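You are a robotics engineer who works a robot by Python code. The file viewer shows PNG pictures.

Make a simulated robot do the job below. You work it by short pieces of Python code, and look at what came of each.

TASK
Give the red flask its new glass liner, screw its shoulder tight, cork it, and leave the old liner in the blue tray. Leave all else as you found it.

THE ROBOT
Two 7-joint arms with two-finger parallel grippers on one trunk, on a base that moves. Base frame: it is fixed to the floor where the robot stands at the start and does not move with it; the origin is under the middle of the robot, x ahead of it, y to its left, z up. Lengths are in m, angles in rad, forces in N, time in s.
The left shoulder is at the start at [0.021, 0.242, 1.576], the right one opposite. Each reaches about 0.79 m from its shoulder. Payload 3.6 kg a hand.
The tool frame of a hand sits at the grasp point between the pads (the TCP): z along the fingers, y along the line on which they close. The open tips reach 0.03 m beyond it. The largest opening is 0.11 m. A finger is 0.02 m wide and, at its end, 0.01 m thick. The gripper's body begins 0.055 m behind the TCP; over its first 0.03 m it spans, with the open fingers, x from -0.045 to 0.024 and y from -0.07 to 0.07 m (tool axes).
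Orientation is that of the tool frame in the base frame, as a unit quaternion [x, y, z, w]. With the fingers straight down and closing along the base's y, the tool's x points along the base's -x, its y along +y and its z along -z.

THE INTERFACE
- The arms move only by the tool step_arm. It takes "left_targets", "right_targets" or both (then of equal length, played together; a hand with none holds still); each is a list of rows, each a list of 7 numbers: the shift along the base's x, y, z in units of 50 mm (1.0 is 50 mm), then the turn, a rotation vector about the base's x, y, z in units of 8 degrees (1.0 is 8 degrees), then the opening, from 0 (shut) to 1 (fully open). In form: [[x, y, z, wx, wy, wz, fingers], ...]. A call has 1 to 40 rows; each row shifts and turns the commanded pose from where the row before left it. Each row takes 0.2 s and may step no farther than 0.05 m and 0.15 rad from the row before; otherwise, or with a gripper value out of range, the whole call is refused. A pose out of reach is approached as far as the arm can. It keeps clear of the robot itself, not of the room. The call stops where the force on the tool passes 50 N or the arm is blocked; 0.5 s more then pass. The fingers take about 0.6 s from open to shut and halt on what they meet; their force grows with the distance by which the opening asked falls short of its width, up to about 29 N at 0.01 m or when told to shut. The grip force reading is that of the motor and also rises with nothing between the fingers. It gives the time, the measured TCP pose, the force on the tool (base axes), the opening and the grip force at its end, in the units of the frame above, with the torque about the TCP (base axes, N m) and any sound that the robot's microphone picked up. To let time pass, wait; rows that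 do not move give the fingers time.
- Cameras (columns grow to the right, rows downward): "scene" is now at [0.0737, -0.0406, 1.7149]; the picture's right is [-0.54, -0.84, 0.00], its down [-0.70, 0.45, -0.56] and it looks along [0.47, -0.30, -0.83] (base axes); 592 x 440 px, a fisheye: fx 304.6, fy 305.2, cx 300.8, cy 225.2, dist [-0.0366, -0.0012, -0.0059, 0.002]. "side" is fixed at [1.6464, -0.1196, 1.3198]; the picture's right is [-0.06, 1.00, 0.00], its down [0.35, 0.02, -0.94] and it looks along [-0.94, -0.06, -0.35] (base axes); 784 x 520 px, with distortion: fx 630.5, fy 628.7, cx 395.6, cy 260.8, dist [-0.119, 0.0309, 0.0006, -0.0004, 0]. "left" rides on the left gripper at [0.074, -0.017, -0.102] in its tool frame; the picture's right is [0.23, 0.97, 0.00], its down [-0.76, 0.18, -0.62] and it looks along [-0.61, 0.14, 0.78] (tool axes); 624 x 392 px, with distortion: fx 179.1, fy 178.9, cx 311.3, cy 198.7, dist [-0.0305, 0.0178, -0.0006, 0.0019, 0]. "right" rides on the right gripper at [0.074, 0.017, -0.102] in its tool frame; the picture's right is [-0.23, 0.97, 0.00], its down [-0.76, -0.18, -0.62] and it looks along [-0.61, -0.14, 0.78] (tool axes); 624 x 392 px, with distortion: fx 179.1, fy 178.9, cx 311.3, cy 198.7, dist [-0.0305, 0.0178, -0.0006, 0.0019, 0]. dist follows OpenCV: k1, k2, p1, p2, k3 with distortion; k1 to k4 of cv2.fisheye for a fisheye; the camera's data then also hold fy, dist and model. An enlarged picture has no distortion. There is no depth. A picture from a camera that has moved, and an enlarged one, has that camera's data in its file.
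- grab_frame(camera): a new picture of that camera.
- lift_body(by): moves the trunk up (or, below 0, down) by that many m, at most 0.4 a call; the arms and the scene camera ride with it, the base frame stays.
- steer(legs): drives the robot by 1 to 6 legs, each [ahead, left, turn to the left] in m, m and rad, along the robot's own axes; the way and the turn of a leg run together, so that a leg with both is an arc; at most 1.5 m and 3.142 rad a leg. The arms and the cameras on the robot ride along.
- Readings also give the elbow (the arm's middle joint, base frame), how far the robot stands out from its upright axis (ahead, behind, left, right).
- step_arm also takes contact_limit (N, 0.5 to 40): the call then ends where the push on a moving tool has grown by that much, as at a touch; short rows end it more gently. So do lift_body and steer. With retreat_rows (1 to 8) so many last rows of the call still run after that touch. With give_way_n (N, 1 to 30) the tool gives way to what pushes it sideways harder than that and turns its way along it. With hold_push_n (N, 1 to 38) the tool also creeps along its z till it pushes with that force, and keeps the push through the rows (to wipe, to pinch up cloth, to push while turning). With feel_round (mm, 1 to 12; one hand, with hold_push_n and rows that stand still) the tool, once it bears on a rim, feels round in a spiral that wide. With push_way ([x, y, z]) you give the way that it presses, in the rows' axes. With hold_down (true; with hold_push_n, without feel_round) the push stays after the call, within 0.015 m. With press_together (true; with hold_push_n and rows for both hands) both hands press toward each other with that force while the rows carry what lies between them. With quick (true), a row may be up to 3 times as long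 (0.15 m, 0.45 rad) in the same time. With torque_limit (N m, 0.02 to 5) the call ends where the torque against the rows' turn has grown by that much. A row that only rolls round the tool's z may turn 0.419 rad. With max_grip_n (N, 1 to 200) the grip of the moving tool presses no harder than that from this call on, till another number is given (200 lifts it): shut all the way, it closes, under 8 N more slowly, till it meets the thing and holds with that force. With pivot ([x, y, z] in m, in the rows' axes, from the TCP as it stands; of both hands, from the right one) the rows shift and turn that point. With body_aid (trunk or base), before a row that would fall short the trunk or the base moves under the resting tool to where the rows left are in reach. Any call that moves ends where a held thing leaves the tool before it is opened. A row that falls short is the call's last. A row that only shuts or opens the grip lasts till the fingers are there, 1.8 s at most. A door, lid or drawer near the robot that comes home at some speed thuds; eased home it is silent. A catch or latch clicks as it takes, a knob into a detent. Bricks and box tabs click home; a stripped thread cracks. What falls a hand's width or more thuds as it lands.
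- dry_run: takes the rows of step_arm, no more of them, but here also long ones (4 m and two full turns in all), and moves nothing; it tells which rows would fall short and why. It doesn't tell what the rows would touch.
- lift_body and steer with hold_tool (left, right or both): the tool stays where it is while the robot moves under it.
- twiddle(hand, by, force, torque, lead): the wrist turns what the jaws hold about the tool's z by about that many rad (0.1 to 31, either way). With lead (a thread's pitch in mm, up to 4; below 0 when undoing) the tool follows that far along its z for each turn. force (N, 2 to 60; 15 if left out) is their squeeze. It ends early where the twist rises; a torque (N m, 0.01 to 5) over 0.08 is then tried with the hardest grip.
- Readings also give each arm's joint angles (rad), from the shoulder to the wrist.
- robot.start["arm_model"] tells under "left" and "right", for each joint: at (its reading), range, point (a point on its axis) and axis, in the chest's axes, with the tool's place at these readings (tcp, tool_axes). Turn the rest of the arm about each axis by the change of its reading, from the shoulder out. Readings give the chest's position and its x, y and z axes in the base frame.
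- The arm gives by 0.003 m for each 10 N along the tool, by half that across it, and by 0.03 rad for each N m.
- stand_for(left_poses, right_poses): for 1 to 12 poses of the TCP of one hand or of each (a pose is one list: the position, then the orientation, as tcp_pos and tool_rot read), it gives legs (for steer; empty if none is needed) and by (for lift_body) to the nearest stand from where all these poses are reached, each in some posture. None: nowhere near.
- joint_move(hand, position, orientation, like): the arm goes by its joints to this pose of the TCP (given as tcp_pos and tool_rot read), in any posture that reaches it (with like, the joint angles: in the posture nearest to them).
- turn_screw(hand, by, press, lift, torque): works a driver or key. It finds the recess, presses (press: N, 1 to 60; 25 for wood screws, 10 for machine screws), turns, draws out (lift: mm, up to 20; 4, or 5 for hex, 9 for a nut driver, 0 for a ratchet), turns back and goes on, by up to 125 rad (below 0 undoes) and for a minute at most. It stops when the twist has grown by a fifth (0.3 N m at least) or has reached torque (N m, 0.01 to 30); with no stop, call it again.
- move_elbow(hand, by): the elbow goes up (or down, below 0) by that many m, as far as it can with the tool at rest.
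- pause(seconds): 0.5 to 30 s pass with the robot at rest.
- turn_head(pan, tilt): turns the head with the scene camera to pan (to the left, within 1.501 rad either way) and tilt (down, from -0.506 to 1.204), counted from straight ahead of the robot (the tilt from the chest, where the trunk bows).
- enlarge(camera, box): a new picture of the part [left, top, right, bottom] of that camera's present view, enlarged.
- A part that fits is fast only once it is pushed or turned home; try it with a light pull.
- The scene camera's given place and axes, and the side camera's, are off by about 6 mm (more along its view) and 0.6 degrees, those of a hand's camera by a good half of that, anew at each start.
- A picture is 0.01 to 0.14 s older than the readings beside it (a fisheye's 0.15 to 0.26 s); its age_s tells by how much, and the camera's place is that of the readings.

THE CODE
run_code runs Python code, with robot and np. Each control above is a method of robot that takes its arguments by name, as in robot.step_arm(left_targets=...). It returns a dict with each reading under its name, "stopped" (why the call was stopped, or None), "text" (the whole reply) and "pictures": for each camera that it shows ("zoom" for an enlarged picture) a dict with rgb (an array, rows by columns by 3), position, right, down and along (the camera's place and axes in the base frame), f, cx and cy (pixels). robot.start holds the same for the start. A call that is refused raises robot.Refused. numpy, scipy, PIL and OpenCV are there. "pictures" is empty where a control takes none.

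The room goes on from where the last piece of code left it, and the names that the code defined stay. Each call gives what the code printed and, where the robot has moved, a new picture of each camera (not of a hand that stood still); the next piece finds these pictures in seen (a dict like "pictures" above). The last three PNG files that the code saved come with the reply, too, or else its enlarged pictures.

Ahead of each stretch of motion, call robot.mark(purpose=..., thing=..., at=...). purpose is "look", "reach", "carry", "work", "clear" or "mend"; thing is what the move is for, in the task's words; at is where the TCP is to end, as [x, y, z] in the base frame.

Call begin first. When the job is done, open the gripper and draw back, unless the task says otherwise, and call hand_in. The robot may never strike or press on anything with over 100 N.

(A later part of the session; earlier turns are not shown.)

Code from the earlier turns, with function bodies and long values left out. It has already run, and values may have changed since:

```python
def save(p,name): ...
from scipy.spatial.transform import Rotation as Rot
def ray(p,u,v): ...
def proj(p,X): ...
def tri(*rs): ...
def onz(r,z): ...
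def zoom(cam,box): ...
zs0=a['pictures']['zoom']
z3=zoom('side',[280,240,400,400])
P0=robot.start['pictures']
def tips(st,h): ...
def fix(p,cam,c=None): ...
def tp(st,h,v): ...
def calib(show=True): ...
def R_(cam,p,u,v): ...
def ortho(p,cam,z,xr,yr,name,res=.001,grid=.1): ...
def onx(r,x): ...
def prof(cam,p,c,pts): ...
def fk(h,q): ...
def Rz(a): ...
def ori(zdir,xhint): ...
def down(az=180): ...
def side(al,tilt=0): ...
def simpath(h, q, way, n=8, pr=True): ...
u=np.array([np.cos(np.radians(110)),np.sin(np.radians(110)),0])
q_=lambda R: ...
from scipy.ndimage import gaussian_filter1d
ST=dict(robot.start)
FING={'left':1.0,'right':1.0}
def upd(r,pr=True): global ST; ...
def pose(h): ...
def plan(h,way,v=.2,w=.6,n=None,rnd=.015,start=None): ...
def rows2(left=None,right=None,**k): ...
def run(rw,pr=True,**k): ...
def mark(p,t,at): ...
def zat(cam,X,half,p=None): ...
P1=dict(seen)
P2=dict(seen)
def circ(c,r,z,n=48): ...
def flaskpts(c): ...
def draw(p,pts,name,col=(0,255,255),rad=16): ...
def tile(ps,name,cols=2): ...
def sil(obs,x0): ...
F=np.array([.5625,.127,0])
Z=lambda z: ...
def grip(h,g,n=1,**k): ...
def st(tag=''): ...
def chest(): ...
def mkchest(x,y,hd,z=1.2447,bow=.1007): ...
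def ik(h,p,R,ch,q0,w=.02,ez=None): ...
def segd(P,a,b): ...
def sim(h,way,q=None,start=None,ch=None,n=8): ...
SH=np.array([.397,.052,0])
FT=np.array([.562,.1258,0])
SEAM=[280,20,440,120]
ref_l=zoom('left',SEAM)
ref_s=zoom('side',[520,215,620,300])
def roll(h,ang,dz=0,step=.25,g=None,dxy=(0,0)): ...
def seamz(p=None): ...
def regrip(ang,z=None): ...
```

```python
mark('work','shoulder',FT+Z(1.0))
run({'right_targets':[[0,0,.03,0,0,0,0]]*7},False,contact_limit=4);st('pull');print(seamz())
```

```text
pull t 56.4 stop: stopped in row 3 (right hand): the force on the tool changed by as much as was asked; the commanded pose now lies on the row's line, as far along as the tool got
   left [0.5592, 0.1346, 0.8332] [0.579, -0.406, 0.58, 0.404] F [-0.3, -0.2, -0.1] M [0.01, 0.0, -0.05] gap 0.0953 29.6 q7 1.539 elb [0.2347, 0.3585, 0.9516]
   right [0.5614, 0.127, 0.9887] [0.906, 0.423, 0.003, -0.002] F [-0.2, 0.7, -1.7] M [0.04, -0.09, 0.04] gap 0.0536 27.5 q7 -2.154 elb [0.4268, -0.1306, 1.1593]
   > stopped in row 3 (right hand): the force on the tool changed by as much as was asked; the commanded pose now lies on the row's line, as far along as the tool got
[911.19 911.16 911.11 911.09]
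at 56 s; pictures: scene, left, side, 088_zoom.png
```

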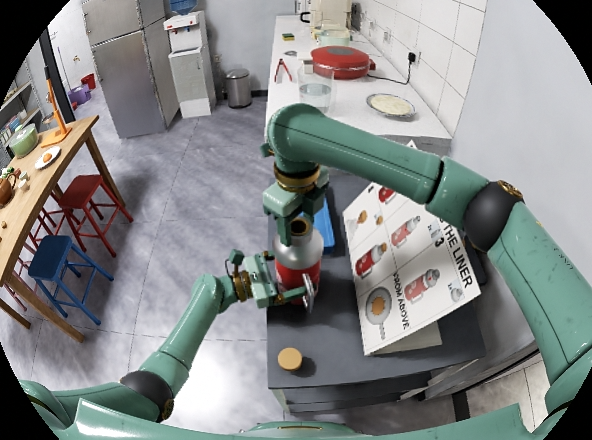

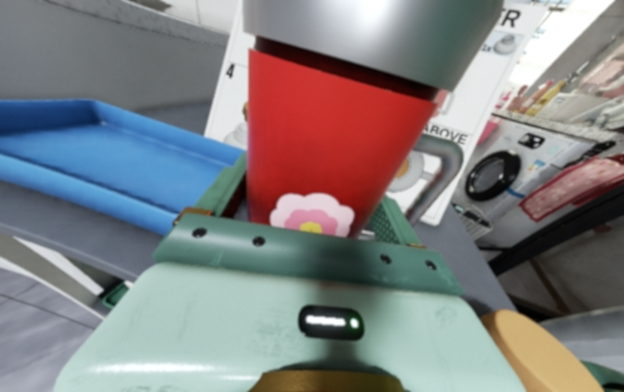

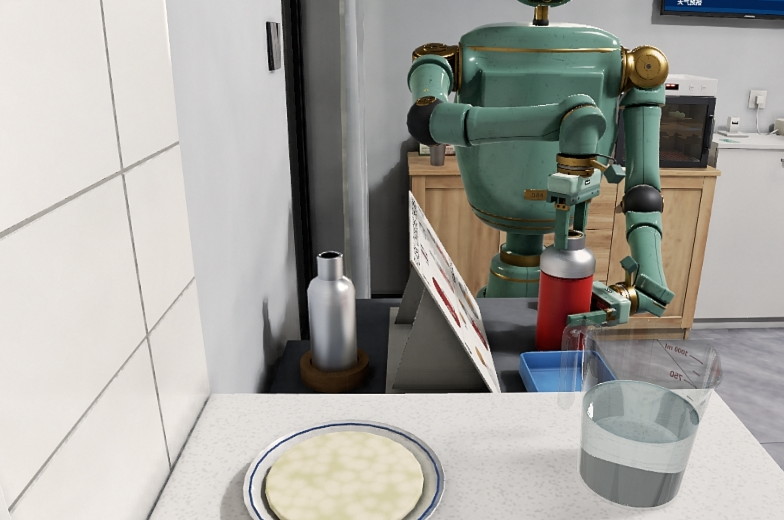

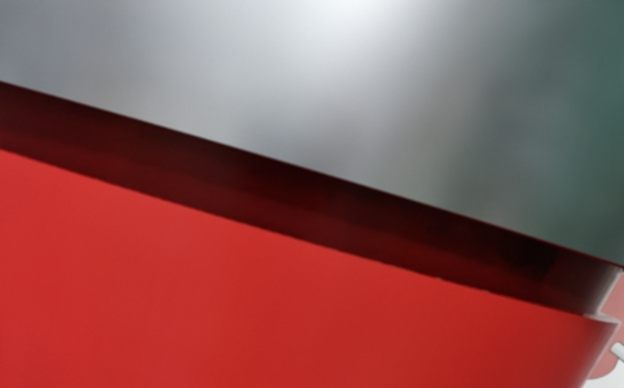

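```python
mark('work','shoulder',FT+Z(1.0))
regrip(-4.8);st('regrip')
run(roll('right',4.8,.0028,.3),False,torque_limit=1.0);st('turn');print(seamz())
run({'right_targets':[[0,0,.03,0,0,0,0]]*4+[[0,0,.06,0,0,0,0]]*3},False,contact_limit=4);st('pull')
v5=zoom('side',[520,205,620,290])
```

```text
regrip t 61.0 stop: None
   left [0.5591, 0.1344, 0.8331] [0.58, -0.405, 0.579, 0.405] F [-0.6, -0.2, -0.6] M [-0.07, 0.03, 0.01] gap 0.0953 28.8 q7 1.543 elb [0.2347, 0.3585, 0.9516]
   right [0.5613, 0.1265, 0.9889] [0.383, 0.924, 0.001, 0.0] F [-1.3, -0.5, 0.5] M [0.02, 0.01, 0.01] gap 0.0543 29.0 q7 2.356 elb [0.4306, -0.1127, 1.2872]
turn t 64.8 stop: None
   left [0.5593, 0.1345, 0.8331] [0.58, -0.405, 0.579, 0.404] F [1.2, -0.3, 0.3] M [0.08, 0.11, 0.03] gap 0.0953 29.1 q7 1.545 elb [0.2328, 0.3611, 0.9513]
   right [0.5612, 0.1259, 0.9925] [0.907, 0.421, 0.001, -0.002] F [-0.7, 0.6, -4.2] M [-0.01, -0.06, -0.05] gap 0.0543 29.0 q7 -2.133 elb [0.4233, -0.1307, 1.1566]
[913.22 913.14 913.14 913.1 ]
pull t 66.0 stop: stopped in row 4 (right hand): the force on the tool changed by as much as was asked; the commanded pose now lies on the row's line, as far along as the tool got
   left [0.5591, 0.1345, 0.8331] [0.58, -0.406, 0.578, 0.405] F [-0.1, -0.2, -2.3] M [0.04, 0.07, 0.03] gap 0.0953 29.5 q7 1.545 elb [0.2328, 0.3611, 0.9513]
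   right [0.561, 0.1259, 0.9925] [0.908, 0.42, 0.002, -0.002] F [-0.3, -0.4, -2.5] M [-0.06, -0.08, -0.07] gap 0.0543 28.9 q7 -2.131 elb [0.4233, -0.1307, 1.1566]
   > stopped in row 4 (right hand): the force on the tool changed by as much as was asked; the commanded pose now lies on the row's line, as far along as the tool got
at 66 s; pictures: scene, left, side, 092_zoom.png, 094_zoom.png
```

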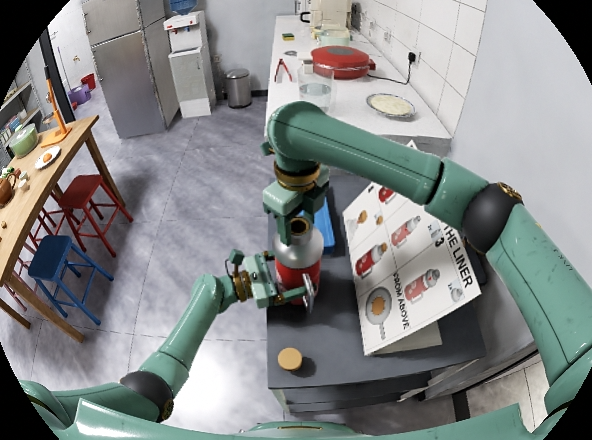

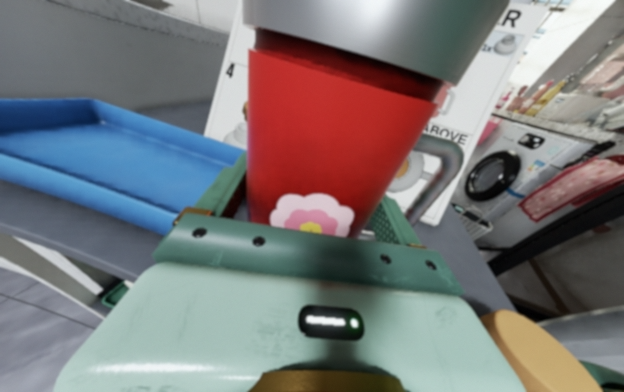

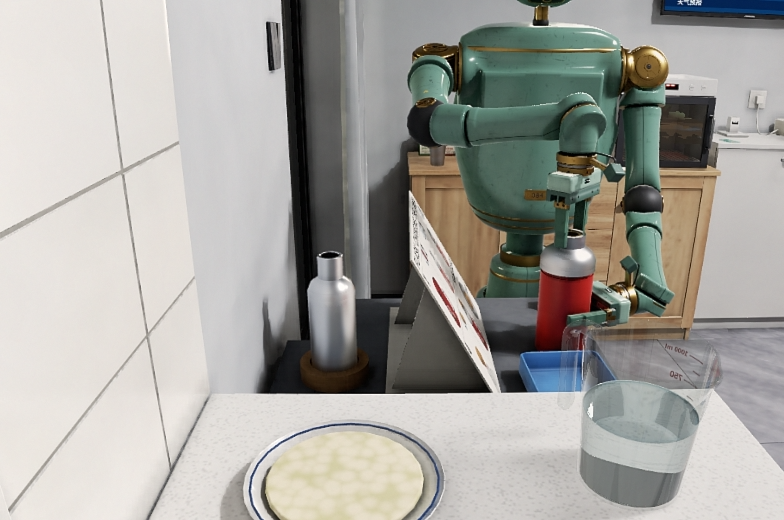

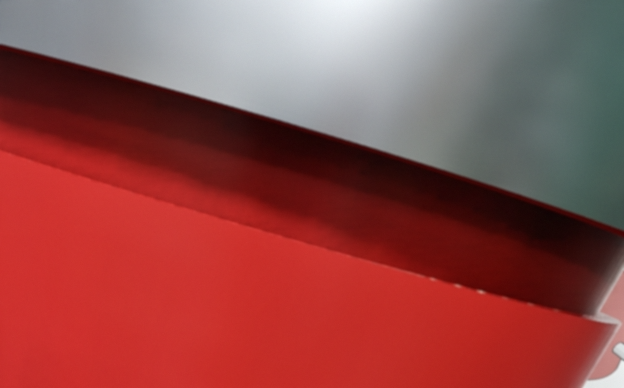

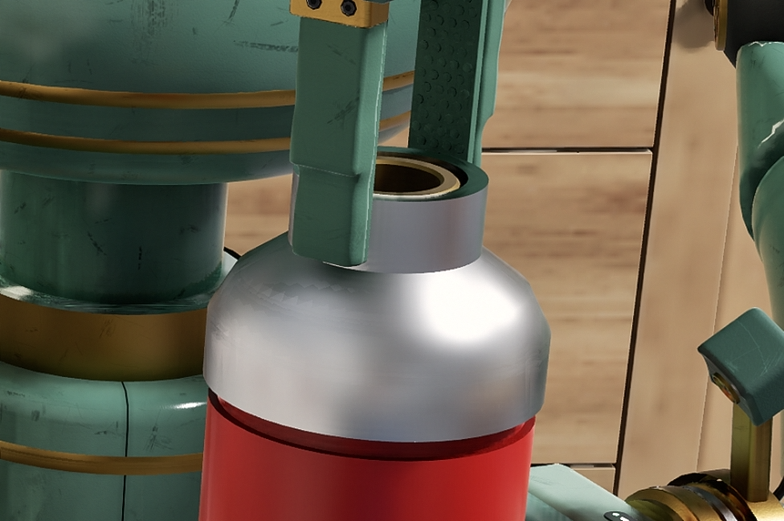

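```python
mark('work','shoulder',FT+Z(1.0))
regrip(-5.1,.9912);st('regrip')
run(roll('right',5.5,.0036,.3),False,torque_limit=1.0);st('turn');print(seamz())
v5=zoom('side',[520,205,620,290])
```

```text
regrip t 71.2 stop: None
   left [0.5592, 0.1344, 0.8332] [0.581, -0.405, 0.578, 0.405] F [0.4, 1.0, -6.0] M [-0.04, 0.03, -0.02] gap 0.0953 28.7 q7 1.546 elb [0.2336, 0.3611, 0.9538]
   right [0.5612, 0.1262, 0.9923] [0.517, 0.856, -0.001, 0.0] F [-0.6, -0.1, -0.4] M [0.05, -0.08, 0.0] gap 0.0536 29.1 q7 2.639 elb [0.4328, -0.1051, 1.2918]
turn t 75.5 stop: None
   left [0.5592, 0.1343, 0.8333] [0.58, -0.407, 0.579, 0.404] F [-0.6, -0.3, -5.4] M [0.05, 0.01, -0.02] gap 0.0953 28.8 q7 1.543 elb [0.2329, 0.3629, 0.952]
   right [0.562, 0.1255, 0.9944] [0.804, 0.595, -0.002, -0.001] F [-0.3, -0.6, -0.8] M [-0.02, 0.0, 0.0] gap 0.0536 28.8 q7 -2.508 elb [0.4195, -0.1236, 1.1483]
[916.55 916.89 916.87 916.86]
at 76 s; pictures: scene, right, left, side, 098_zoom.png, 099_zoom.png
```

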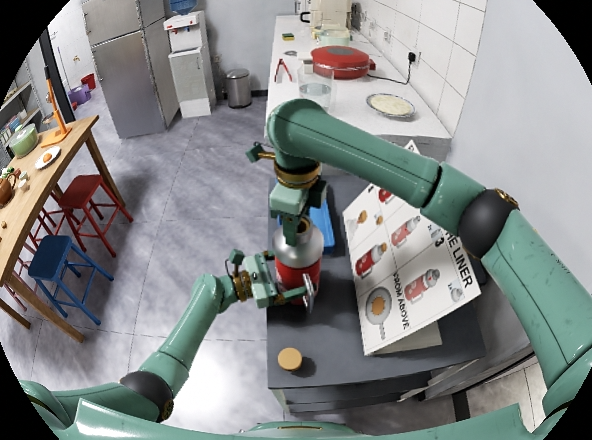

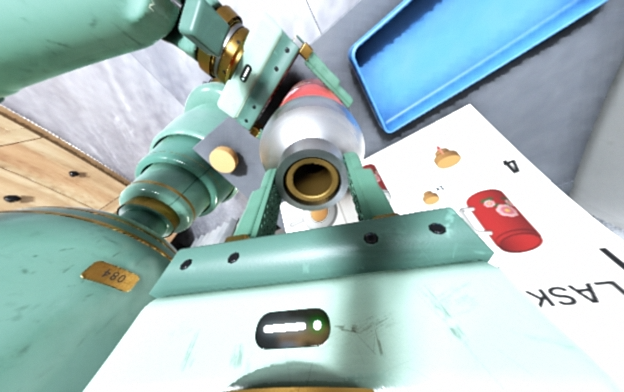

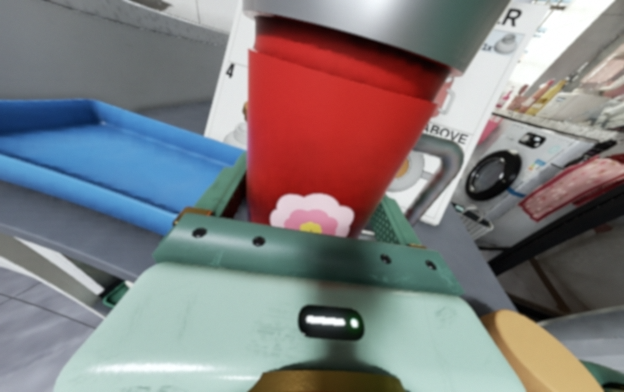

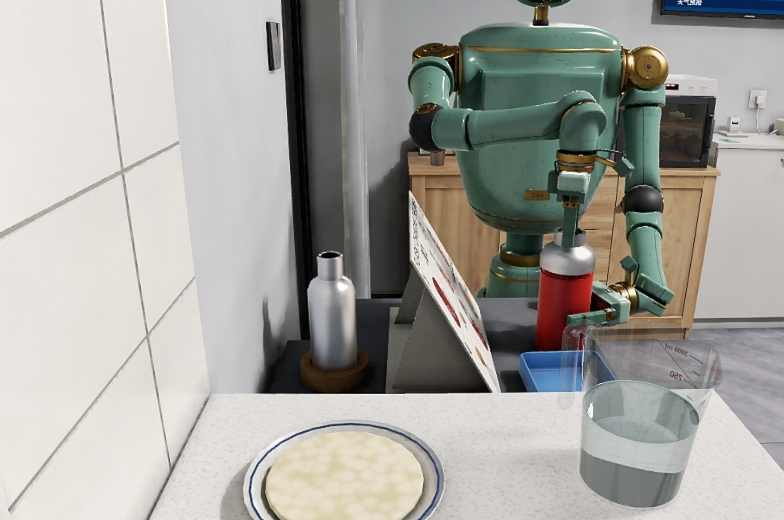

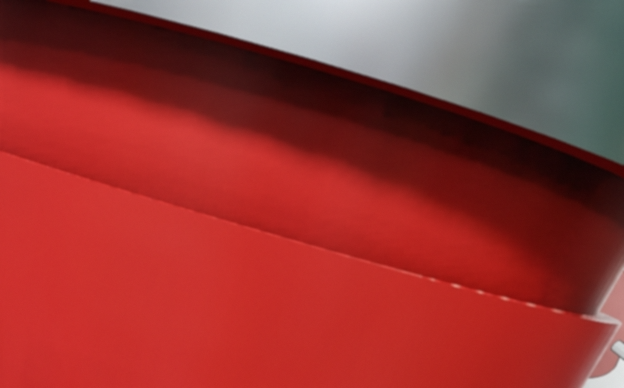

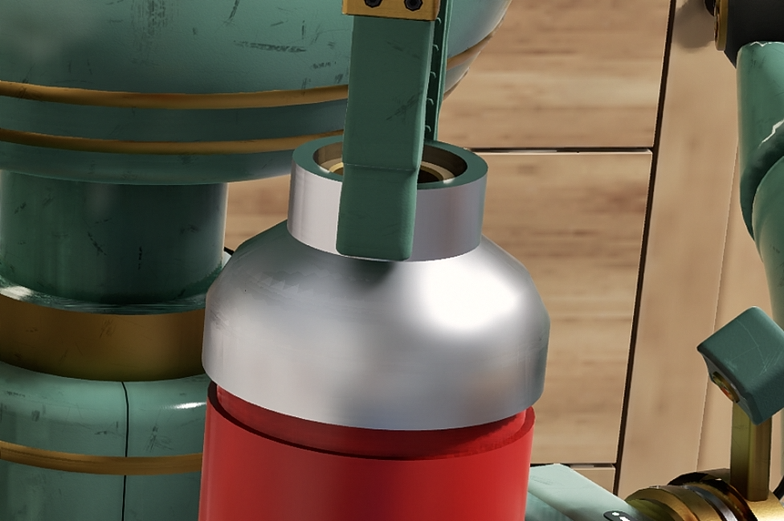

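```python
SHp0,SHR0=pose('right')
mark('carry','shoulder',FT+Z(1.08))
run({'right_targets':plan('right',[(SHp0+Z(.083),)],v=.026)},False,contact_limit=5);st('lift')
v6=zoom('side',[505,170,645,300]);v7=zat('scene',F+Z(.96),45)
q=sim('right',[(FT+[-.03,-.01,1.08],down(-20)),(FT+[-.1,-.04,1.08],down(-110)),(SH+Z(1.03),down(185)),(SH+Z(.83),down(185))])
```

```text
lift t 79.6 stop: None
   left [0.5592, 0.1343, 0.8334] [0.579, -0.407, 0.579, 0.404] F [0.0, 0.3, -5.7] M [0.05, 0.0, 0.02] gap 0.0953 29.3 q7 1.543 elb [0.2329, 0.3629, 0.952]
   right [0.5616, 0.1271, 1.0788] [0.805, 0.593, -0.001, -0.002] F [0.0, 0.0, -1.4] M [-0.02, 0.0, -0.01] gap 0.0536 28.9 q7 -2.386 elb [0.4344, -0.1269, 1.2071]
right [0.532 0.116 1.08 ] q [ 1.76  0.2  -1.6   1.53  2.27 -1.89 -0.86] err 0.000 card 0.203 ymin -0.156 elbow [ 0.434 -0.156  1.271]
right [0.462 0.086 1.08 ] q [ 2.07  0.29 -1.93  1.89  2.3  -1.47  0.68] err 0.000 card 0.259 ymin -0.186 elbow [ 0.41  -0.186  1.355]
right [0.397 0.052 1.03 ] q [ 2.24  0.26 -2.21  2.2   2.09 -1.05  1.87] err 0.000 card 0.297 ymin -0.189 elbow [ 0.392 -0.179  1.395]
right [0.397 0.052 0.83 ] q [ 1.71  0.11 -2.44  1.91  1.49 -0.88  2.06] err 0.000 card 0.170 ymin -0.172 elbow [ 0.436 -0.137  1.236]
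at 80 s; pictures: scene, right, left, side, 102_zoom.png, 104_zoom.png
```

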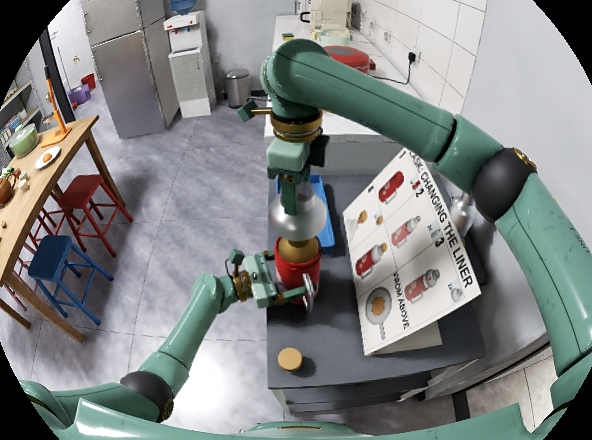

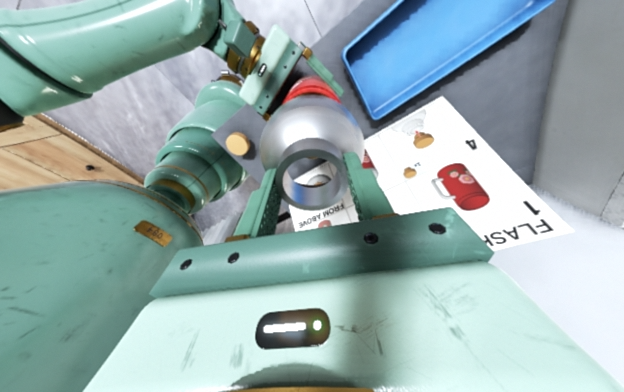

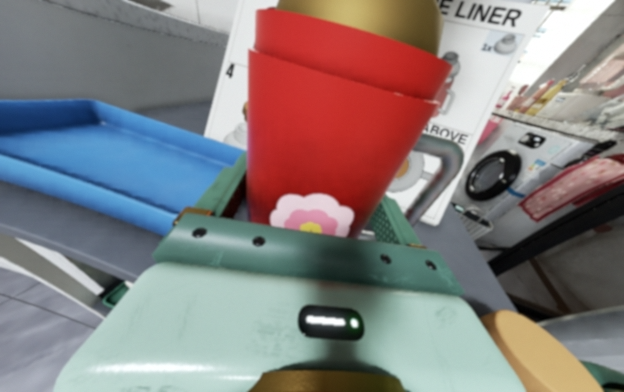

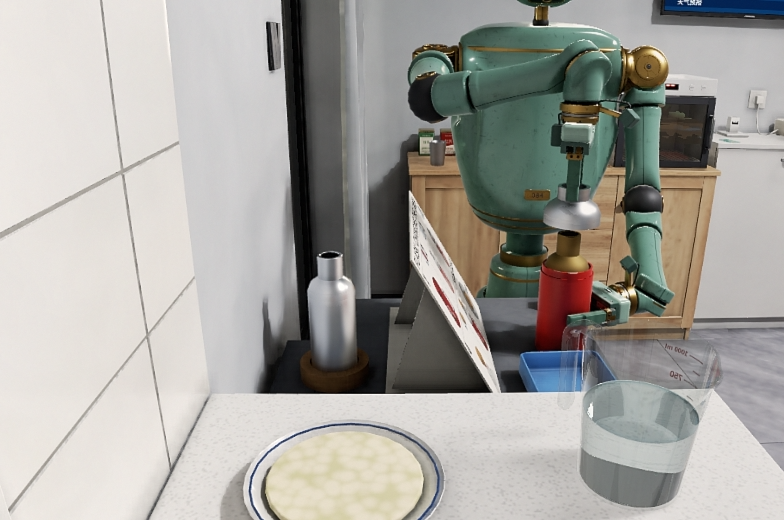

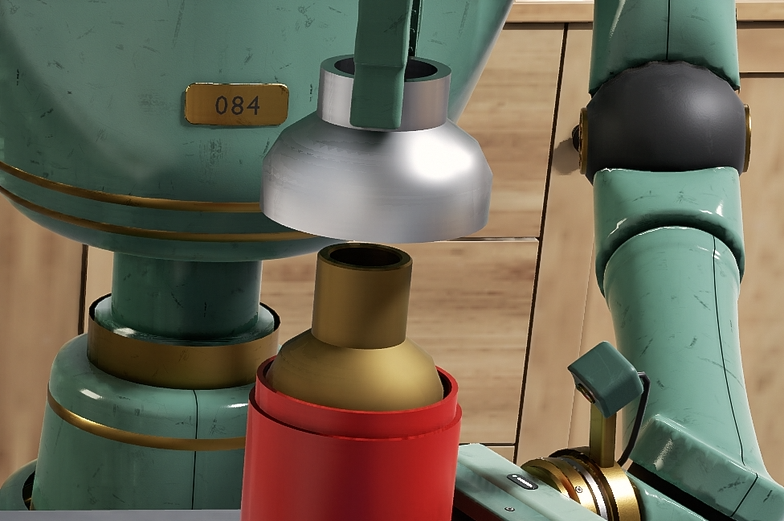

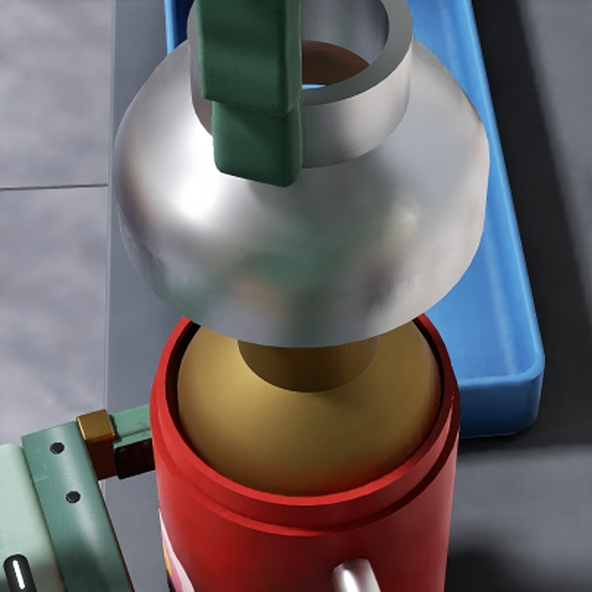

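```python
mark('carry','shoulder',SH+Z(.828))
rw={'right_targets':plan('right',[(FT+[-.06,-.025,1.082],down(5)),(FT+[-.125,-.055,1.075],down(-60)),(SH+Z(1.01),down(-105)),(SH+Z(.90),down(-120)),(SH+Z(.848),)],v=.15,w=.7,rnd=.015)}
print(len(rw['right_targets']),robot.dry_run(**rw)['text'])
q=sim('right',[(FT+[-.06,-.025,1.082],down(5)),(FT+[-.125,-.055,1.075],down(-60)),(SH+Z(1.01),down(-105)),(SH+Z(.828),down(-120))])
run(rw,False);st('over')
v8=zoom('right',[150,30,480,240])
```

```text
29 every row is in reach
right [0.502 0.101 1.082] q [ 1.72  0.28 -1.54  1.7   2.26 -1.96 -1.16] err 0.000 card 0.201 ymin -0.179 elbow [ 0.431 -0.179  1.26 ]
right [0.437 0.071 1.075] q [ 1.93  0.39 -1.77  2.02  2.24 -1.65 -0.01] err 0.000 card 0.249 ymin -0.213 elbow [ 0.414 -0.213  1.316]
right [0.397 0.052 1.01 ] q [ 1.92  0.39 -1.98  2.19  1.99 -1.4   0.84] err 0.000 card 0.254 ymin -0.217 elbow [ 0.415 -0.216  1.307]
right [0.397 0.052 0.828] q [ 1.48  0.3  -2.16  1.91  1.48 -1.23  1.07] err 0.000 card 0.121 ymin -0.213 elbow [ 0.42  -0.192  1.172]
over t 85.8 stop: None
   left [0.5592, 0.1343, 0.8334] [0.58, -0.406, 0.579, 0.404] F [-0.5, 0.4, -5.7] M [0.06, 0.02, 0.03] gap 0.0953 29.3 q7 1.543 elb [0.2329, 0.3629, 0.952]
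   right [0.3969, 0.051, 0.8494] [-0.503, 0.864, 0.003, -0.004] F [-0.5, -0.7, -1.0] M [0.02, -0.02, -0.02] gap 0.0536 28.5 q7 1.065 elb [0.4241, -0.1916, 1.1968]
at 86 s; pictures: scene, right, side, 108_zoom.png
```

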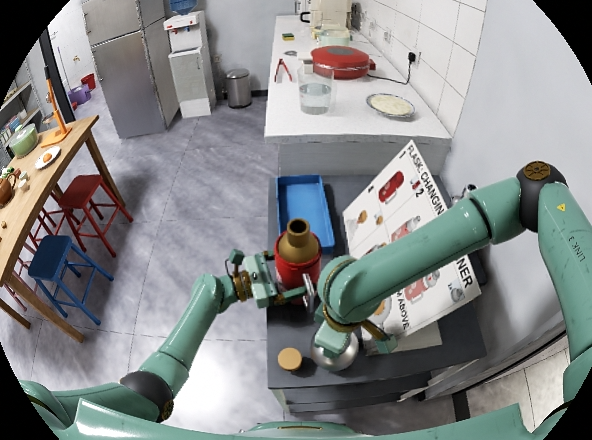

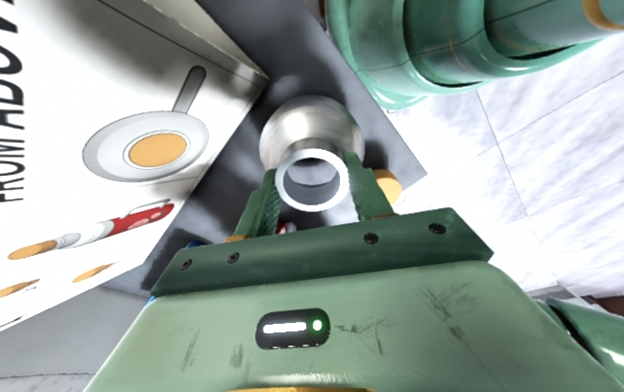

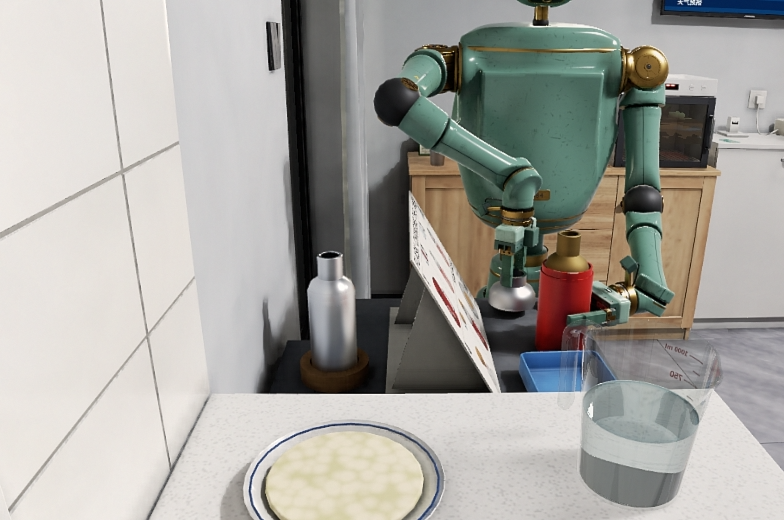

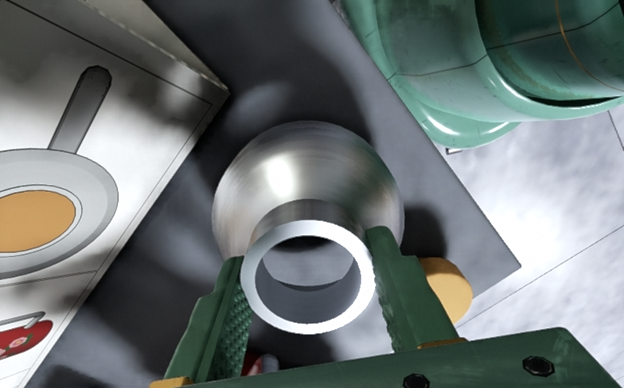

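```python
mark('carry','shoulder',SH+Z(.828))
run({'right_targets':plan('right',[(SH+Z(.823),down(-120))],v=.02)},False,contact_limit=3);st('down')
SHp,SHR=pose('right')
if ST['stopped'] and abs(SHp[2]-.828)<.004:
    mark('clear','shoulder',SHp)
    run({'right_targets':[[0,0,0,0,0,0,.56],[0,0,0,0,0,0,.66]],'left_targets':[[0,0,-.012,0,0,0,0]]*2},False);st('open')
t1=zat('scene',[.76,.12,.78],50);t2=zoom('left',[0,70,270,240]);t3=zoom('side',[510,335,630,405])
```

```text
down t 88.0 stop: stopped in row 9 (right hand): the force on the tool changed by as much as was asked; the commanded pose now lies on the row's line, as far along as the tool got
   left [0.5589, 0.1345, 0.8332] [0.58, -0.405, 0.58, 0.404] F [0.2, 0.5, 0.0] M [0.01, 0.01, 0.03] gap 0.0953 28.9 q7 1.541 elb [0.2329, 0.3629, 0.952]
   right [0.3977, 0.0524, 0.8268] [-0.499, 0.867, -0.002, 0.002] F [-0.4, 0.1, -1.5] M [0.02, -0.04, 0.01] gap 0.0536 28.7 q7 1.08 elb [0.4223, -0.1888, 1.1775]
   > stopped in row 9 (right hand): the force on the tool changed by as much as was asked; the commanded pose now lies on the row's line, as far along as the tool got
open t 89.0 stop: None
   left [0.5591, 0.1346, 0.833] [0.58, -0.405, 0.579, 0.406] F [2.4, -0.1, 1.9] M [-0.06, 0.17, -0.04] gap 0.0953 29.3 q7 1.543 elb [0.2347, 0.3633, 0.9515]
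   right [0.3973, 0.0526, 0.8269] [-0.499, 0.867, -0.002, 0.002] F [1.0, -0.2, 0.0] M [0.0, 0.01, -0.01] gap 0.0723 0.0 q7 1.079 elb [0.4223, -0.1888, 1.1775]
at 89 s; pictures: scene, right, left, side, 113_zoom.png, 114_zoom.png, 115_zoom.png
```

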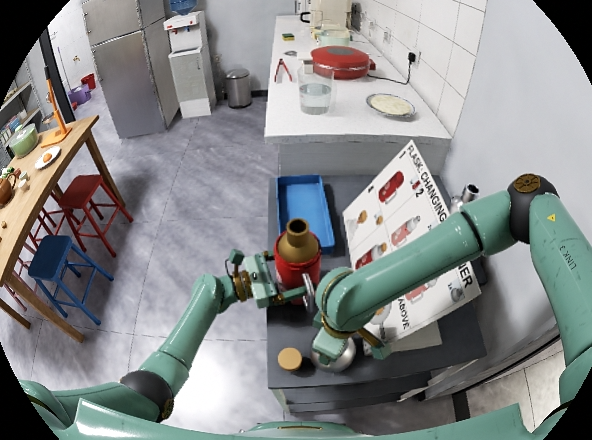

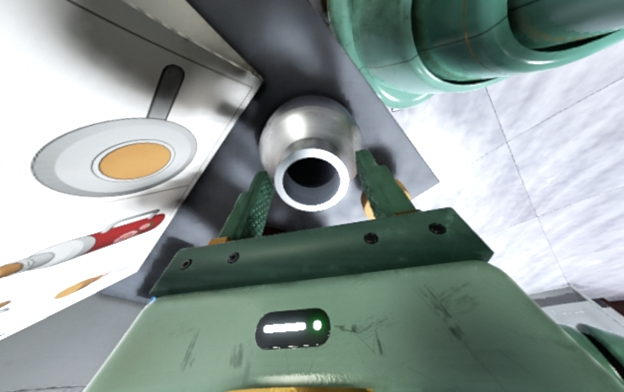

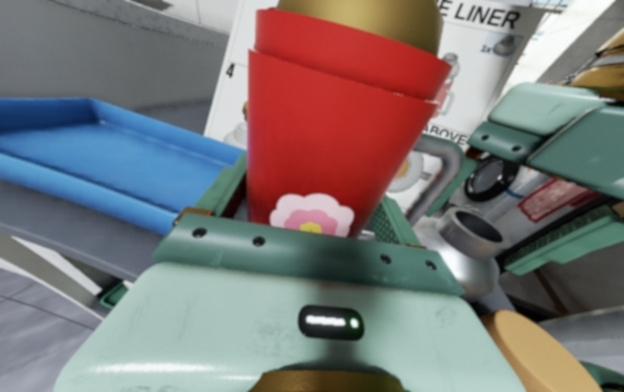

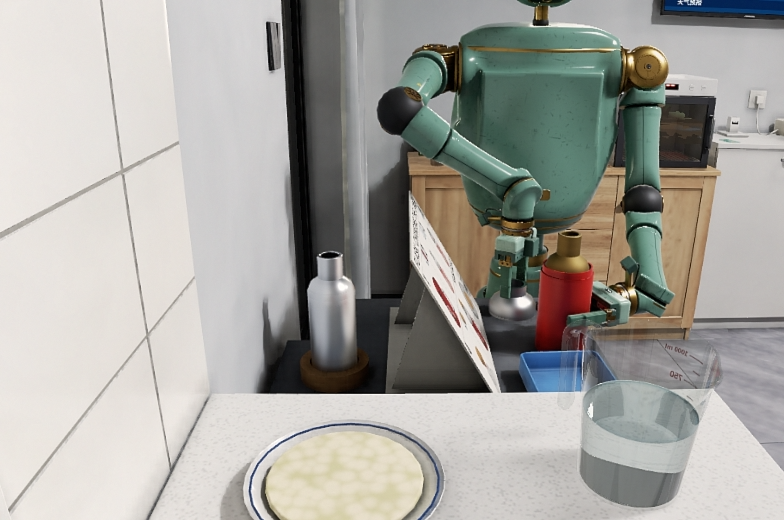

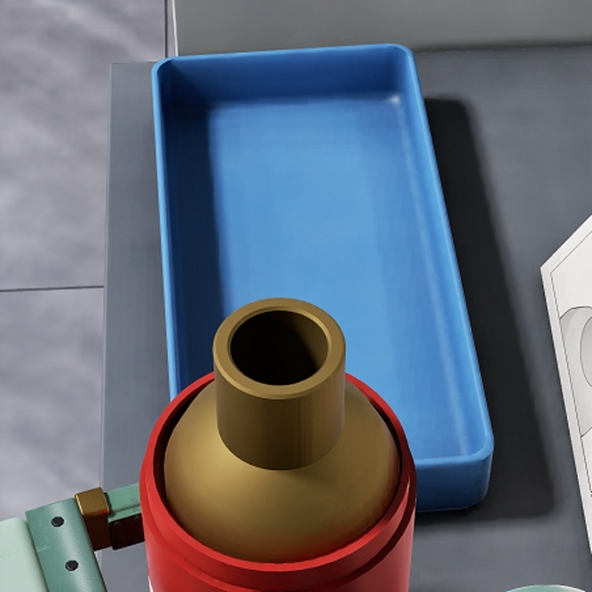

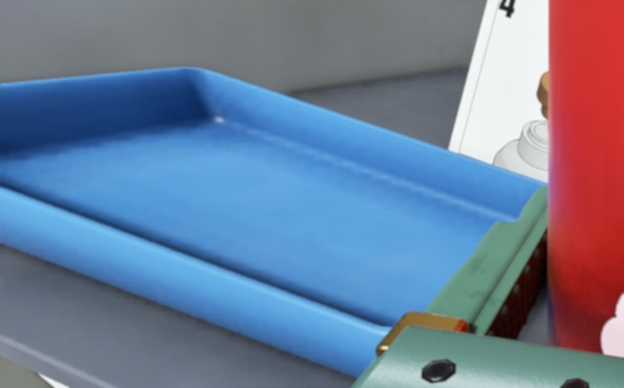

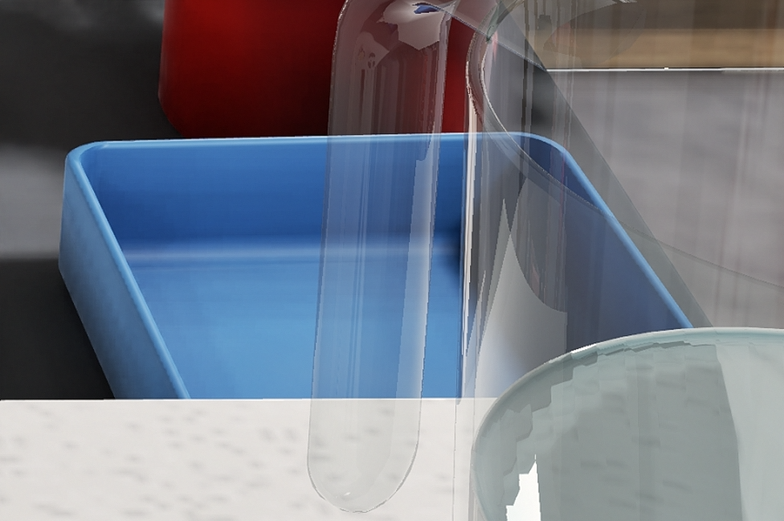

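```python
print('far right',tri(R_('scene',t1,406,46),R_('left',t2,192,68)))
print('near right',tri(R_('scene',t1,489,456),R_('side',t3,76,147)))
for z in(.786,.79):print([onz(R_('scene',t1,*uv),z) for uv in[(151,58),(412,42),(496,458),(168,380)]],onz(R_('side',t3,555,131),z))
prof('side',v6,FT,dict(lin_l=(317,254),lin_r=(412,260),nb_l=(311,331),nb_r=(406,336),rim_l=(256,372),rim_r=(459,384),step_l=(248,400)))
print('old liner top',tri(R_('scene',t1,279,347),R_('side',v6,364,257)))
ta=np.radians(4.7);ex=np.array([np.cos(ta),np.sin(ta),0]);ey=np.array([-ex[1],ex[0],0]);TC=np.array([.796,.12,0])
def lpose(tilt,al,th,flip):
    """liner tilted by tilt (bottom toward +ex); hand at azimuth al about the liner, th down"""
    R=side(al,th)@(Rz(np.pi) if flip else np.eye(3))
    return Rot.from_rotvec(-ey*np.radians(tilt)).as_matrix()@R
for al,th,flip in((35,20,True),(35,0,False),(35,20,False)):
    print(al,th,flip,'final z',lpose(90,al,th,flip)[:,2])
    ch=mkchest(.065,.1216,0,1.145,.25)
    G=TC-.075*ex
    way=[(F+.1*u+Z(.84),side(110)),(F+.11*u+Z(1.0),side(110,th)@Rz(-1.5 if flip else 0)),(F+Z(.963),lpose(0,110,th,flip)),(F+Z(1.14),lpose(0,100,th,flip)),(G+Z(1.1),lpose(20,70,th,flip)),(G+Z(.97),lpose(40,50,th,flip)),(G+Z(.88),lpose(65,al,th,flip)),(G+Z(.793),lpose(90,al,th,flip))]
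    sim('left',way,ch=ch)
```

```text
far right (array([0.9355, 0.0638, 0.7886]), [0.00033968729338542644, 0.00033968729338545225])
near right (array([0.6607, 0.038 , 0.7897]), [0.0006815442040413919, 0.0006815442040413709])
[array([0.9282, 0.2003, 0.786 ]), array([0.9415, 0.06  , 0.786 ]), array([0.6623, 0.0339, 0.786 ]), array([0.7059, 0.1796, 0.786 ])] [0.6372 0.175  0.786 ]
[array([0.9236, 0.1998, 0.79  ]), array([0.9367, 0.0604, 0.79  ]), array([0.6593, 0.0344, 0.79  ]), array([0.7026, 0.1792, 0.79  ])] [0.6448 0.1728 0.79  ]
lin_l r 0.0231 z 0.9796
lin_r r 0.0186 z 0.9802
nb_l r 0.0228 z 0.9424
nb_r r 0.0194 z 0.9439
rim_l r 0.0459 z 0.9204
rim_r r 0.0446 z 0.9235
step_l r 0.0485 z 0.9062
old liner top (array([0.5614, 0.1245, 0.9798]), [0.0009999187690201128, 0.0009999187690200527])
35 20 True final z [ 0.3797 -0.4445 -0.8113]
left [0.528 0.221 0.84 ] q [ 0.17  0.32 -0.17  1.81  2.13 -1.17  2.  ] err 0.000 card 0.347 ymin 0.406 elbow [0.18  0.457 0.841]
left [0.525 0.23  1.   ] q [ 1.91  1.16 -2.04  2.34  2.86  0.06  3.  ] err 0.222 card 0.429 ymin 0.475 elbow [0.324 0.639 1.14 ]
left [0.562 0.127 0.963] q [ 0.65  0.31 -0.87  2.34  2.86  1.4   3.  ] err 1.023 card 0.344 ymin 0.437 elbow [0.31  0.437 0.867]
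left [0.562 0.127 1.14 ] q [ 1.02 -0.38  0.06  2.03  2.86  2.77  1.47] err 0.234 card 0.302 ymin 0.242 elbow [0.399 0.25  0.953]
left [0.721 0.114 1.1  ] q [ 1.62 -0.27  0.41  0.64  2.86  2.48  0.49] err 0.000 card 0.336 ymin 0.250 elbow [0.478 0.29  1.105]
left [0.721 0.114 0.97 ] q [ 1.64 -0.24  0.31  0.25  2.86  2.15  0.07] err 0.001 card 0.387 ymin 0.292 elbow [0.481 0.299 1.112]
left [0.721 0.114 0.88 ] q [ 1.25 -0.32  0.05  0.8   2.7   2.09 -0.14] err 0.000 card 0.326 ymin 0.265 elbow [0.44  0.265 1.005]
left [0.721 0.114 0.793] q [ 0.86 -0.4   0.06  1.13  2.75  1.54 -0.17] err 0.000 card 0.274 ymin 0.243 elbow [0.364 0.243 0.921]
35 0 False final z [ 0.0413 -0.5028 -0.8634]
left [0.528 0.221 0.84 ] q [ 0.17  0.32 -0.17  1.81  2.13 -1.17  2.  ] err 0.000 card 0.347 ymin 0.406 elbow [0.18  0.457 0.841]
left [0.525 0.23  1.   ] q [ 0.32  0.53 -0.15  2.22  1.95 -1.02  2.58] err 0.000 card 0.429 ymin 0.465 elbow [0.224 0.518 0.872]
left [0.562 0.127 0.963] q [ 0.45  0.25 -0.39  2.01  1.65 -0.97  2.54] err 0.000 card 0.381 ymin 0.431 elbow [0.264 0.431 0.847]
left [0.562 0.127 1.14 ] q [ 1.06  0.51 -0.61  2.07  1.85 -0.89  3.  ] err 0.000 card 0.393 ymin 0.436 elbow [0.395 0.502 0.965]
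left [0.721 0.114 1.1  ] q [ 1.72 -0.07 -0.54  0.2   2.7  -2.13  2.03] err 0.055 card 0.442 ymin 0.328 elbow [0.487 0.328 1.133]
left [0.721 0.114 0.97 ] q [ 1.62 -0.1  -0.66  0.19  2.43 -2.16  1.58] err 0.355 card 0.389 ymin 0.314 elbow [0.482 0.314 1.101]
left [0.721 0.114 0.88 ] q [ 1.57 -0.17 -0.82  0.19  2.   -1.89  1.1 ] err 0.349 card 0.335 ymin 0.290 elbow [0.475 0.29  1.085]
left [0.721 0.114 0.793] q [ 1.32 -0.02 -0.98  0.63  1.68 -1.41  0.9 ] err 0.187 card 0.286 ymin 0.285 elbow [0.457 0.334 1.005]
35 20 False final z [ 0.3797 -0.4445 -0.8113]
left [0.528 0.221 0.84 ] q [ 0.17  0.32 -0.17  1.81  2.13 -1.17  2.  ] err 0.000 card 0.347 ymin 0.406 elbow [0.18  0.457 0.841]
left [0.525 0.23  1.   ] q [ 0.71  0.94 -0.55  2.3   1.74 -0.88  3.  ] err 0.002 card 0.431 ymin 0.471 elbow [0.284 0.607 0.975]
left [0.562 0.127 0.963] q [ 0.47 -0.4   0.03  2.09  1.49 -2.16  2.99] err 0.099 card 0.308 ymin 0.242 elbow [0.267 0.242 0.866]
left [0.562 0.127 1.14 ] q [ 2.03  0.79 -1.61  2.03  2.25 -0.48  2.86] err 0.308 card 0.303 ymin 0.242 elbow [0.41  0.565 1.189]
left [0.721 0.114 1.1  ] q [ 1.8   0.15 -1.23  0.64  2.86 -1.72  2.02] err 0.001 card 0.460 ymin 0.382 elbow [0.488 0.382 1.143]
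left [0.721 0.114 0.97 ] q [ 1.72 -0.09 -1.31  0.24  2.7  -1.89  1.47] err 0.001 card 0.387 ymin 0.308 elbow [0.483 0.308 1.118]
left [0.721 0.114 0.88 ] q [ 1.63  0.1  -1.51  0.8   2.19 -1.37  1.27] err 0.000 card 0.326 ymin 0.327 elbow [0.483 0.367 1.082]
left [0.721 0.114 0.793] q [ 1.49  0.23 -1.68  1.13  1.46 -0.76  1.39] err 0.000 card 0.274 ymin 0.376 elbow [0.468 0.406 1.037]
at 89 s; pictures: none, as the robot has not moved
```

```python
ta=np.radians(5.35);ex=np.array([np.cos(ta),np.sin(ta),0]);ey=np.array([-ex[1],ex[0],0]);TC=np.array([.7915,.117,0])
def box(x,y,z,s=.006):
    g=[np.linspace(a_,b_,max(2,int(abs(b_-a_)/s)+1)) for a_,b_ in(x,y,z)];return np.stack(np.meshgrid(*g),-1).reshape(-1,3)
def handpts(h,g):
    c=-.017 if h=='left' else .017;P=[]
    for s in(-1,1):P+=[box((-.01,.01),(s*g/2,s*(g/2+.014)),(-.045,.03)),box((-.012,.012),(s*g/2,s*(g/2+.018)),(-.068,-.04))]
    P+=[box((-.024,.024),(-.06,.06),(-.075,-.055)),box((-.028,.028),(-.062,.062),(-.115,-.075),.01),box((-.045,-.024),(-.018,.018),(-.098,-.056)),box((.06,.1),(c-.02,c+.02),(-.13,-.09),.01)]
    P+=[circ((0,0),.042,z,16) for z in np.arange(-.23,-.11,.01)]
    return np.vstack(P)
def dflask(P,top=.922):
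    r=np.hypot(P[:,0]-F[0],P[:,1]-F[1])-.0475;return np.hypot(np.maximum(r,0),np.maximum(P[:,2]-top,0)).min()
def dtray(P):
    a_=np.abs((P-TC)@ex)-.138;b_=np.abs((P-TC)@ey)-.068
    d=np.where((a_<0)&(b_<0),-np.maximum(a_,b_),np.hypot(np.maximum(a_,0),np.maximum(b_,0)))-.002
    return min(np.hypot(np.maximum(d,0),np.maximum(P[:,2]-.79,0)).min(),P[:,2].min()-.755)
G=TC-.078*ex
for flip in(True,False):
  for th in(0,10,20,25,30):
    o=[]
    for al in(10,20,30,40):
        R=lpose(90,al,th,flip);P=handpts('left',.06)@R.T+G+Z(.794);w_=G+Z(.794)-.19*R[:,2]
        o.append('al%d fl %.3f tr %.3f reach %.3f'%(al,dflask(P),dtray(P),np.linalg.norm(w_-[.178,.363,1.14])))
    print(flip,th,' | '.join(o))
for al,th,flip in((28,20,True),):
    ch=mkchest(.065,.1216,0,1.145,.25)
    way=[(F+.1*u+Z(.84),side(110)),(F+.11*u+Z(.95),side(110,th)@Rz(1.5 if flip else 0)),(F+.08*u+Z(.99),lpose(0,110,th,flip))]
    q=sim('left',way)
    sim('left',[way[-1],(F+Z(.963),lpose(0,110,th,flip)),(F+Z(1.14),lpose(0,110,th,flip)),(G+Z(1.1),lpose(20,110,th,flip)),(G+Z(.95),lpose(40,95,th,flip)),(G+Z(.88),lpose(65,60,th,flip)),(G+Z(.793),lpose(90,al,th,flip))],ch=ch,q=q,start=way[-1])
```

```text
True 0 al10 fl 0.057 tr 0.006 reach 0.606 | al20 fl 0.057 tr -0.001 reach 0.592 | al30 fl 0.057 tr -0.007 reach 0.583 | al40 fl 0.057 tr -0.011 reach 0.578
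True 10 al10 fl 0.038 tr 0.004 reach 0.579 | al20 fl 0.035 tr -0.002 reach 0.565 | al30 fl 0.039 tr -0.008 reach 0.556 | al40 fl 0.040 tr -0.012 reach 0.550
True 20 al10 fl 0.013 tr 0.004 reach 0.556 | al20 fl 0.008 tr -0.003 reach 0.542 | al30 fl 0.012 tr -0.008 reach 0.532 | al40 fl 0.019 tr -0.012 reach 0.527
True 25 al10 fl 0.000 tr 0.004 reach 0.546 | al20 fl 0.000 tr -0.003 reach 0.533 | al30 fl 0.000 tr -0.008 reach 0.523 | al40 fl 0.006 tr -0.012 reach 0.518
True 30 al10 fl 0.000 tr 0.005 reach 0.537 | al20 fl 0.000 tr -0.002 reach 0.524 | al30 fl 0.000 tr -0.008 reach 0.515 | al40 fl 0.000 tr -0.012 reach 0.510
False 0 al10 fl 0.005 tr 0.006 reach 0.606 | al20 fl 0.002 tr -0.001 reach 0.592 | al30 fl 0.002 tr -0.007 reach 0.583 | al40 fl 0.002 tr -0.011 reach 0.578
False 10 al10 fl 0.000 tr 0.004 reach 0.579 | al20 fl 0.000 tr -0.002 reach 0.565 | al30 fl 0.000 tr -0.008 reach 0.556 | al40 fl 0.000 tr -0.012 reach 0.550
False 20 al10 fl 0.000 tr 0.004 reach 0.556 | al20 fl 0.000 tr -0.003 reach 0.542 | al30 fl 0.000 tr -0.008 reach 0.532 | al40 fl 0.000 tr -0.012 reach 0.527
False 25 al10 fl 0.000 tr 0.004 reach 0.546 | al20 fl 0.000 tr -0.003 reach 0.533 | al30 fl 0.000 tr -0.008 reach 0.523 | al40 fl 0.000 tr -0.012 reach 0.518
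False 30 al10 fl 0.000 tr 0.005 reach 0.537 | al20 fl 0.000 tr -0.002 reach 0.524 | al30 fl 0.000 tr -0.008 reach 0.515 | al40 fl 0.000 tr -0.012 reach 0.510
left [0.528 0.221 0.84 ] q [ 0.24  0.2  -0.19  1.19  2.31 -1.35  1.65] err 0.000 card 0.347 ymin 0.369 elbow [0.194 0.419 0.945]
left [0.525 0.23  0.95 ] q [ 0.22  0.31 -0.15  1.83  1.76 -1.4   1.  ] err 0.000 card 0.431 ymin 0.425 elbow [0.187 0.452 0.951]
left [0.535 0.202 0.99 ] q [ 0.29  0.21 -0.14  1.89  1.67 -1.51 -0.46] err 0.000 card 0.484 ymin 0.421 elbow [0.21  0.421 0.949]
left [0.535 0.202 0.99 ] q [ 0.51  0.34 -0.17  2.26  1.71 -1.59 -0.  ] err 0.000 card 0.480 ymin 0.461 elbow [0.279 0.461 0.861]
left [0.562 0.127 0.963] q [ 0.55  0.12 -0.33  2.09  1.46 -1.54 -0.09] err 0.000 card 0.404 ymin 0.393 elbow [0.294 0.393 0.852]
left [0.562 0.127 1.14 ] q [ 1.08  0.19 -0.38  2.14  1.68 -1.76  0.52] err 0.000 card 0.415 ymin 0.396 elbow [0.422 0.413 0.953]
left [0.714 0.11  1.1  ] q [ 1.1  -0.01 -0.27  1.57  1.45 -1.47 -0.43] err 0.000 card 0.421 ymin 0.352 elbow [0.429 0.352 0.956]
left [0.714 0.11  0.95 ] q [ 0.91 -0.03 -0.23  1.34  1.6  -1.41 -1.31] err 0.000 card 0.374 ymin 0.349 elbow [0.389 0.349 0.911]
left [0.714 0.11  0.88 ] q [ 1.05 -0.   -0.41  1.12  1.5  -1.61 -1.76] err 0.000 card 0.347 ymin 0.351 elbow [0.419 0.351 0.943]
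left [0.714 0.11  0.793] q [ 1.02 -0.01 -0.73  1.14  0.93 -1.46 -1.89] err 0.000 card 0.257 ymin 0.340 elbow [0.408 0.34  0.932]
at 89 s; pictures: none, as the robot has not moved
```

```python
NL=np.array([.6853,-.2896,0]);OL=np.array([.5614,.1245,.963]);TH=14
Rg=lpose(0,110,TH,True)
Lway=[(F+.105*u+Z(.838),side(110),1),(F+.115*u+Z(.90),side(110,5)@Rz(.9),.9),(F+.105*u+Z(.96),side(110,10)@Rz(2.2),.75),(OL-.08*Rg[:,2],Rg,.68)]
Rway=[(SHp+Z(.06),SHR),(SH+[.03,0,1.02],down(-135)),(np.array([.54,-.05,1.10]),down(-155)),(np.array([.63,-.2,1.10]),down(-170)),(np.array([.655,-.28,1.075]),down(183))]
q=sim('right',Rway)
sim('right',[Rway[-1],(NL+Z(.975),down(183)),(NL+Z(1.03),down(183))],q=q,start=Rway[-1],ch=mkchest(.065,.1216,0,1.145,.25))
rw=rows2(left=Lway,right=Rway,v=.15,w=.65,rnd=.012)
print(len(rw['left_targets']),robot.dry_run(**rw)['text'])
print('wall switch',tri(R_('scene',P0['scene'],340,104),R_('scene',P1['scene'],494,197),R_('scene',P2['scene'],542,222)))
print('wall shadow of liner',tri(R_('scene',zs0,517,99),R_('side',z3,150,187)))
print(robot.stand_for(left_poses=[list(G+Z(.805))+q_(lpose(90,22,TH,True))])['text'])
```

```text
right [0.398 0.052 0.887] q [ 1.66  0.31 -2.15  2.03  1.61 -1.25  1.11] err 0.000 card 0.132 ymin -0.194 elbow [ 0.427 -0.194  1.225]
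right [0.427 0.052 1.02 ] q [ 1.99  0.38 -2.02  2.09  2.06 -1.35  1.22] err 0.000 card 0.179 ymin -0.213 elbow [ 0.411 -0.213  1.326]
right [ 0.54 -0.05  1.1 ] q [ 2.13  0.6  -2.05  1.77  2.37 -1.57  1.06] err 0.000 card 0.270 ymin -0.277 elbow [ 0.372 -0.277  1.354]
right [ 0.63 -0.2   1.1 ] q [ 2.05  0.71 -2.08  1.29  2.44 -1.7   0.82] err 0.000 card 0.275 ymin -0.307 elbow [ 0.363 -0.306  1.325]
right [ 0.655 -0.28   1.075] q [ 1.94  0.72 -2.08  0.99  2.44 -1.7   0.66] err 0.000 card 0.275 ymin -0.310 elbow [ 0.369 -0.308  1.298]
right [ 0.655 -0.28   1.075] q [ 2.37  0.86 -2.09  1.25  2.57 -1.96  0.89] err 0.000 card 0.220 ymin -0.340 elbow [ 0.373 -0.34   1.245]
right [ 0.685 -0.29   0.975] q [ 2.13  0.82 -2.06  1.13  2.4  -1.71  0.71] err 0.000 card 0.193 ymin -0.340 elbow [ 0.401 -0.33   1.198]
right [ 0.685 -0.29   1.03 ] q [ 2.23  0.8  -2.07  1.09  2.5  -1.86  0.76] err 0.000 card 0.195 ymin -0.330 elbow [ 0.398 -0.325  1.221]
29 every row is in reach
wall switch (array([ 0.4863, -0.4035,  1.3621]), [0.0008952995904365483, 0.0016581580563290851, 0.0008721396407268565])
wall shadow of liner (array([ 0.6795, -0.4074,  0.8952]), [0.002636958720189987, 0.0026369587201900526])
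legs: []
by: -0.3
at 89 s; pictures: scene, side
```

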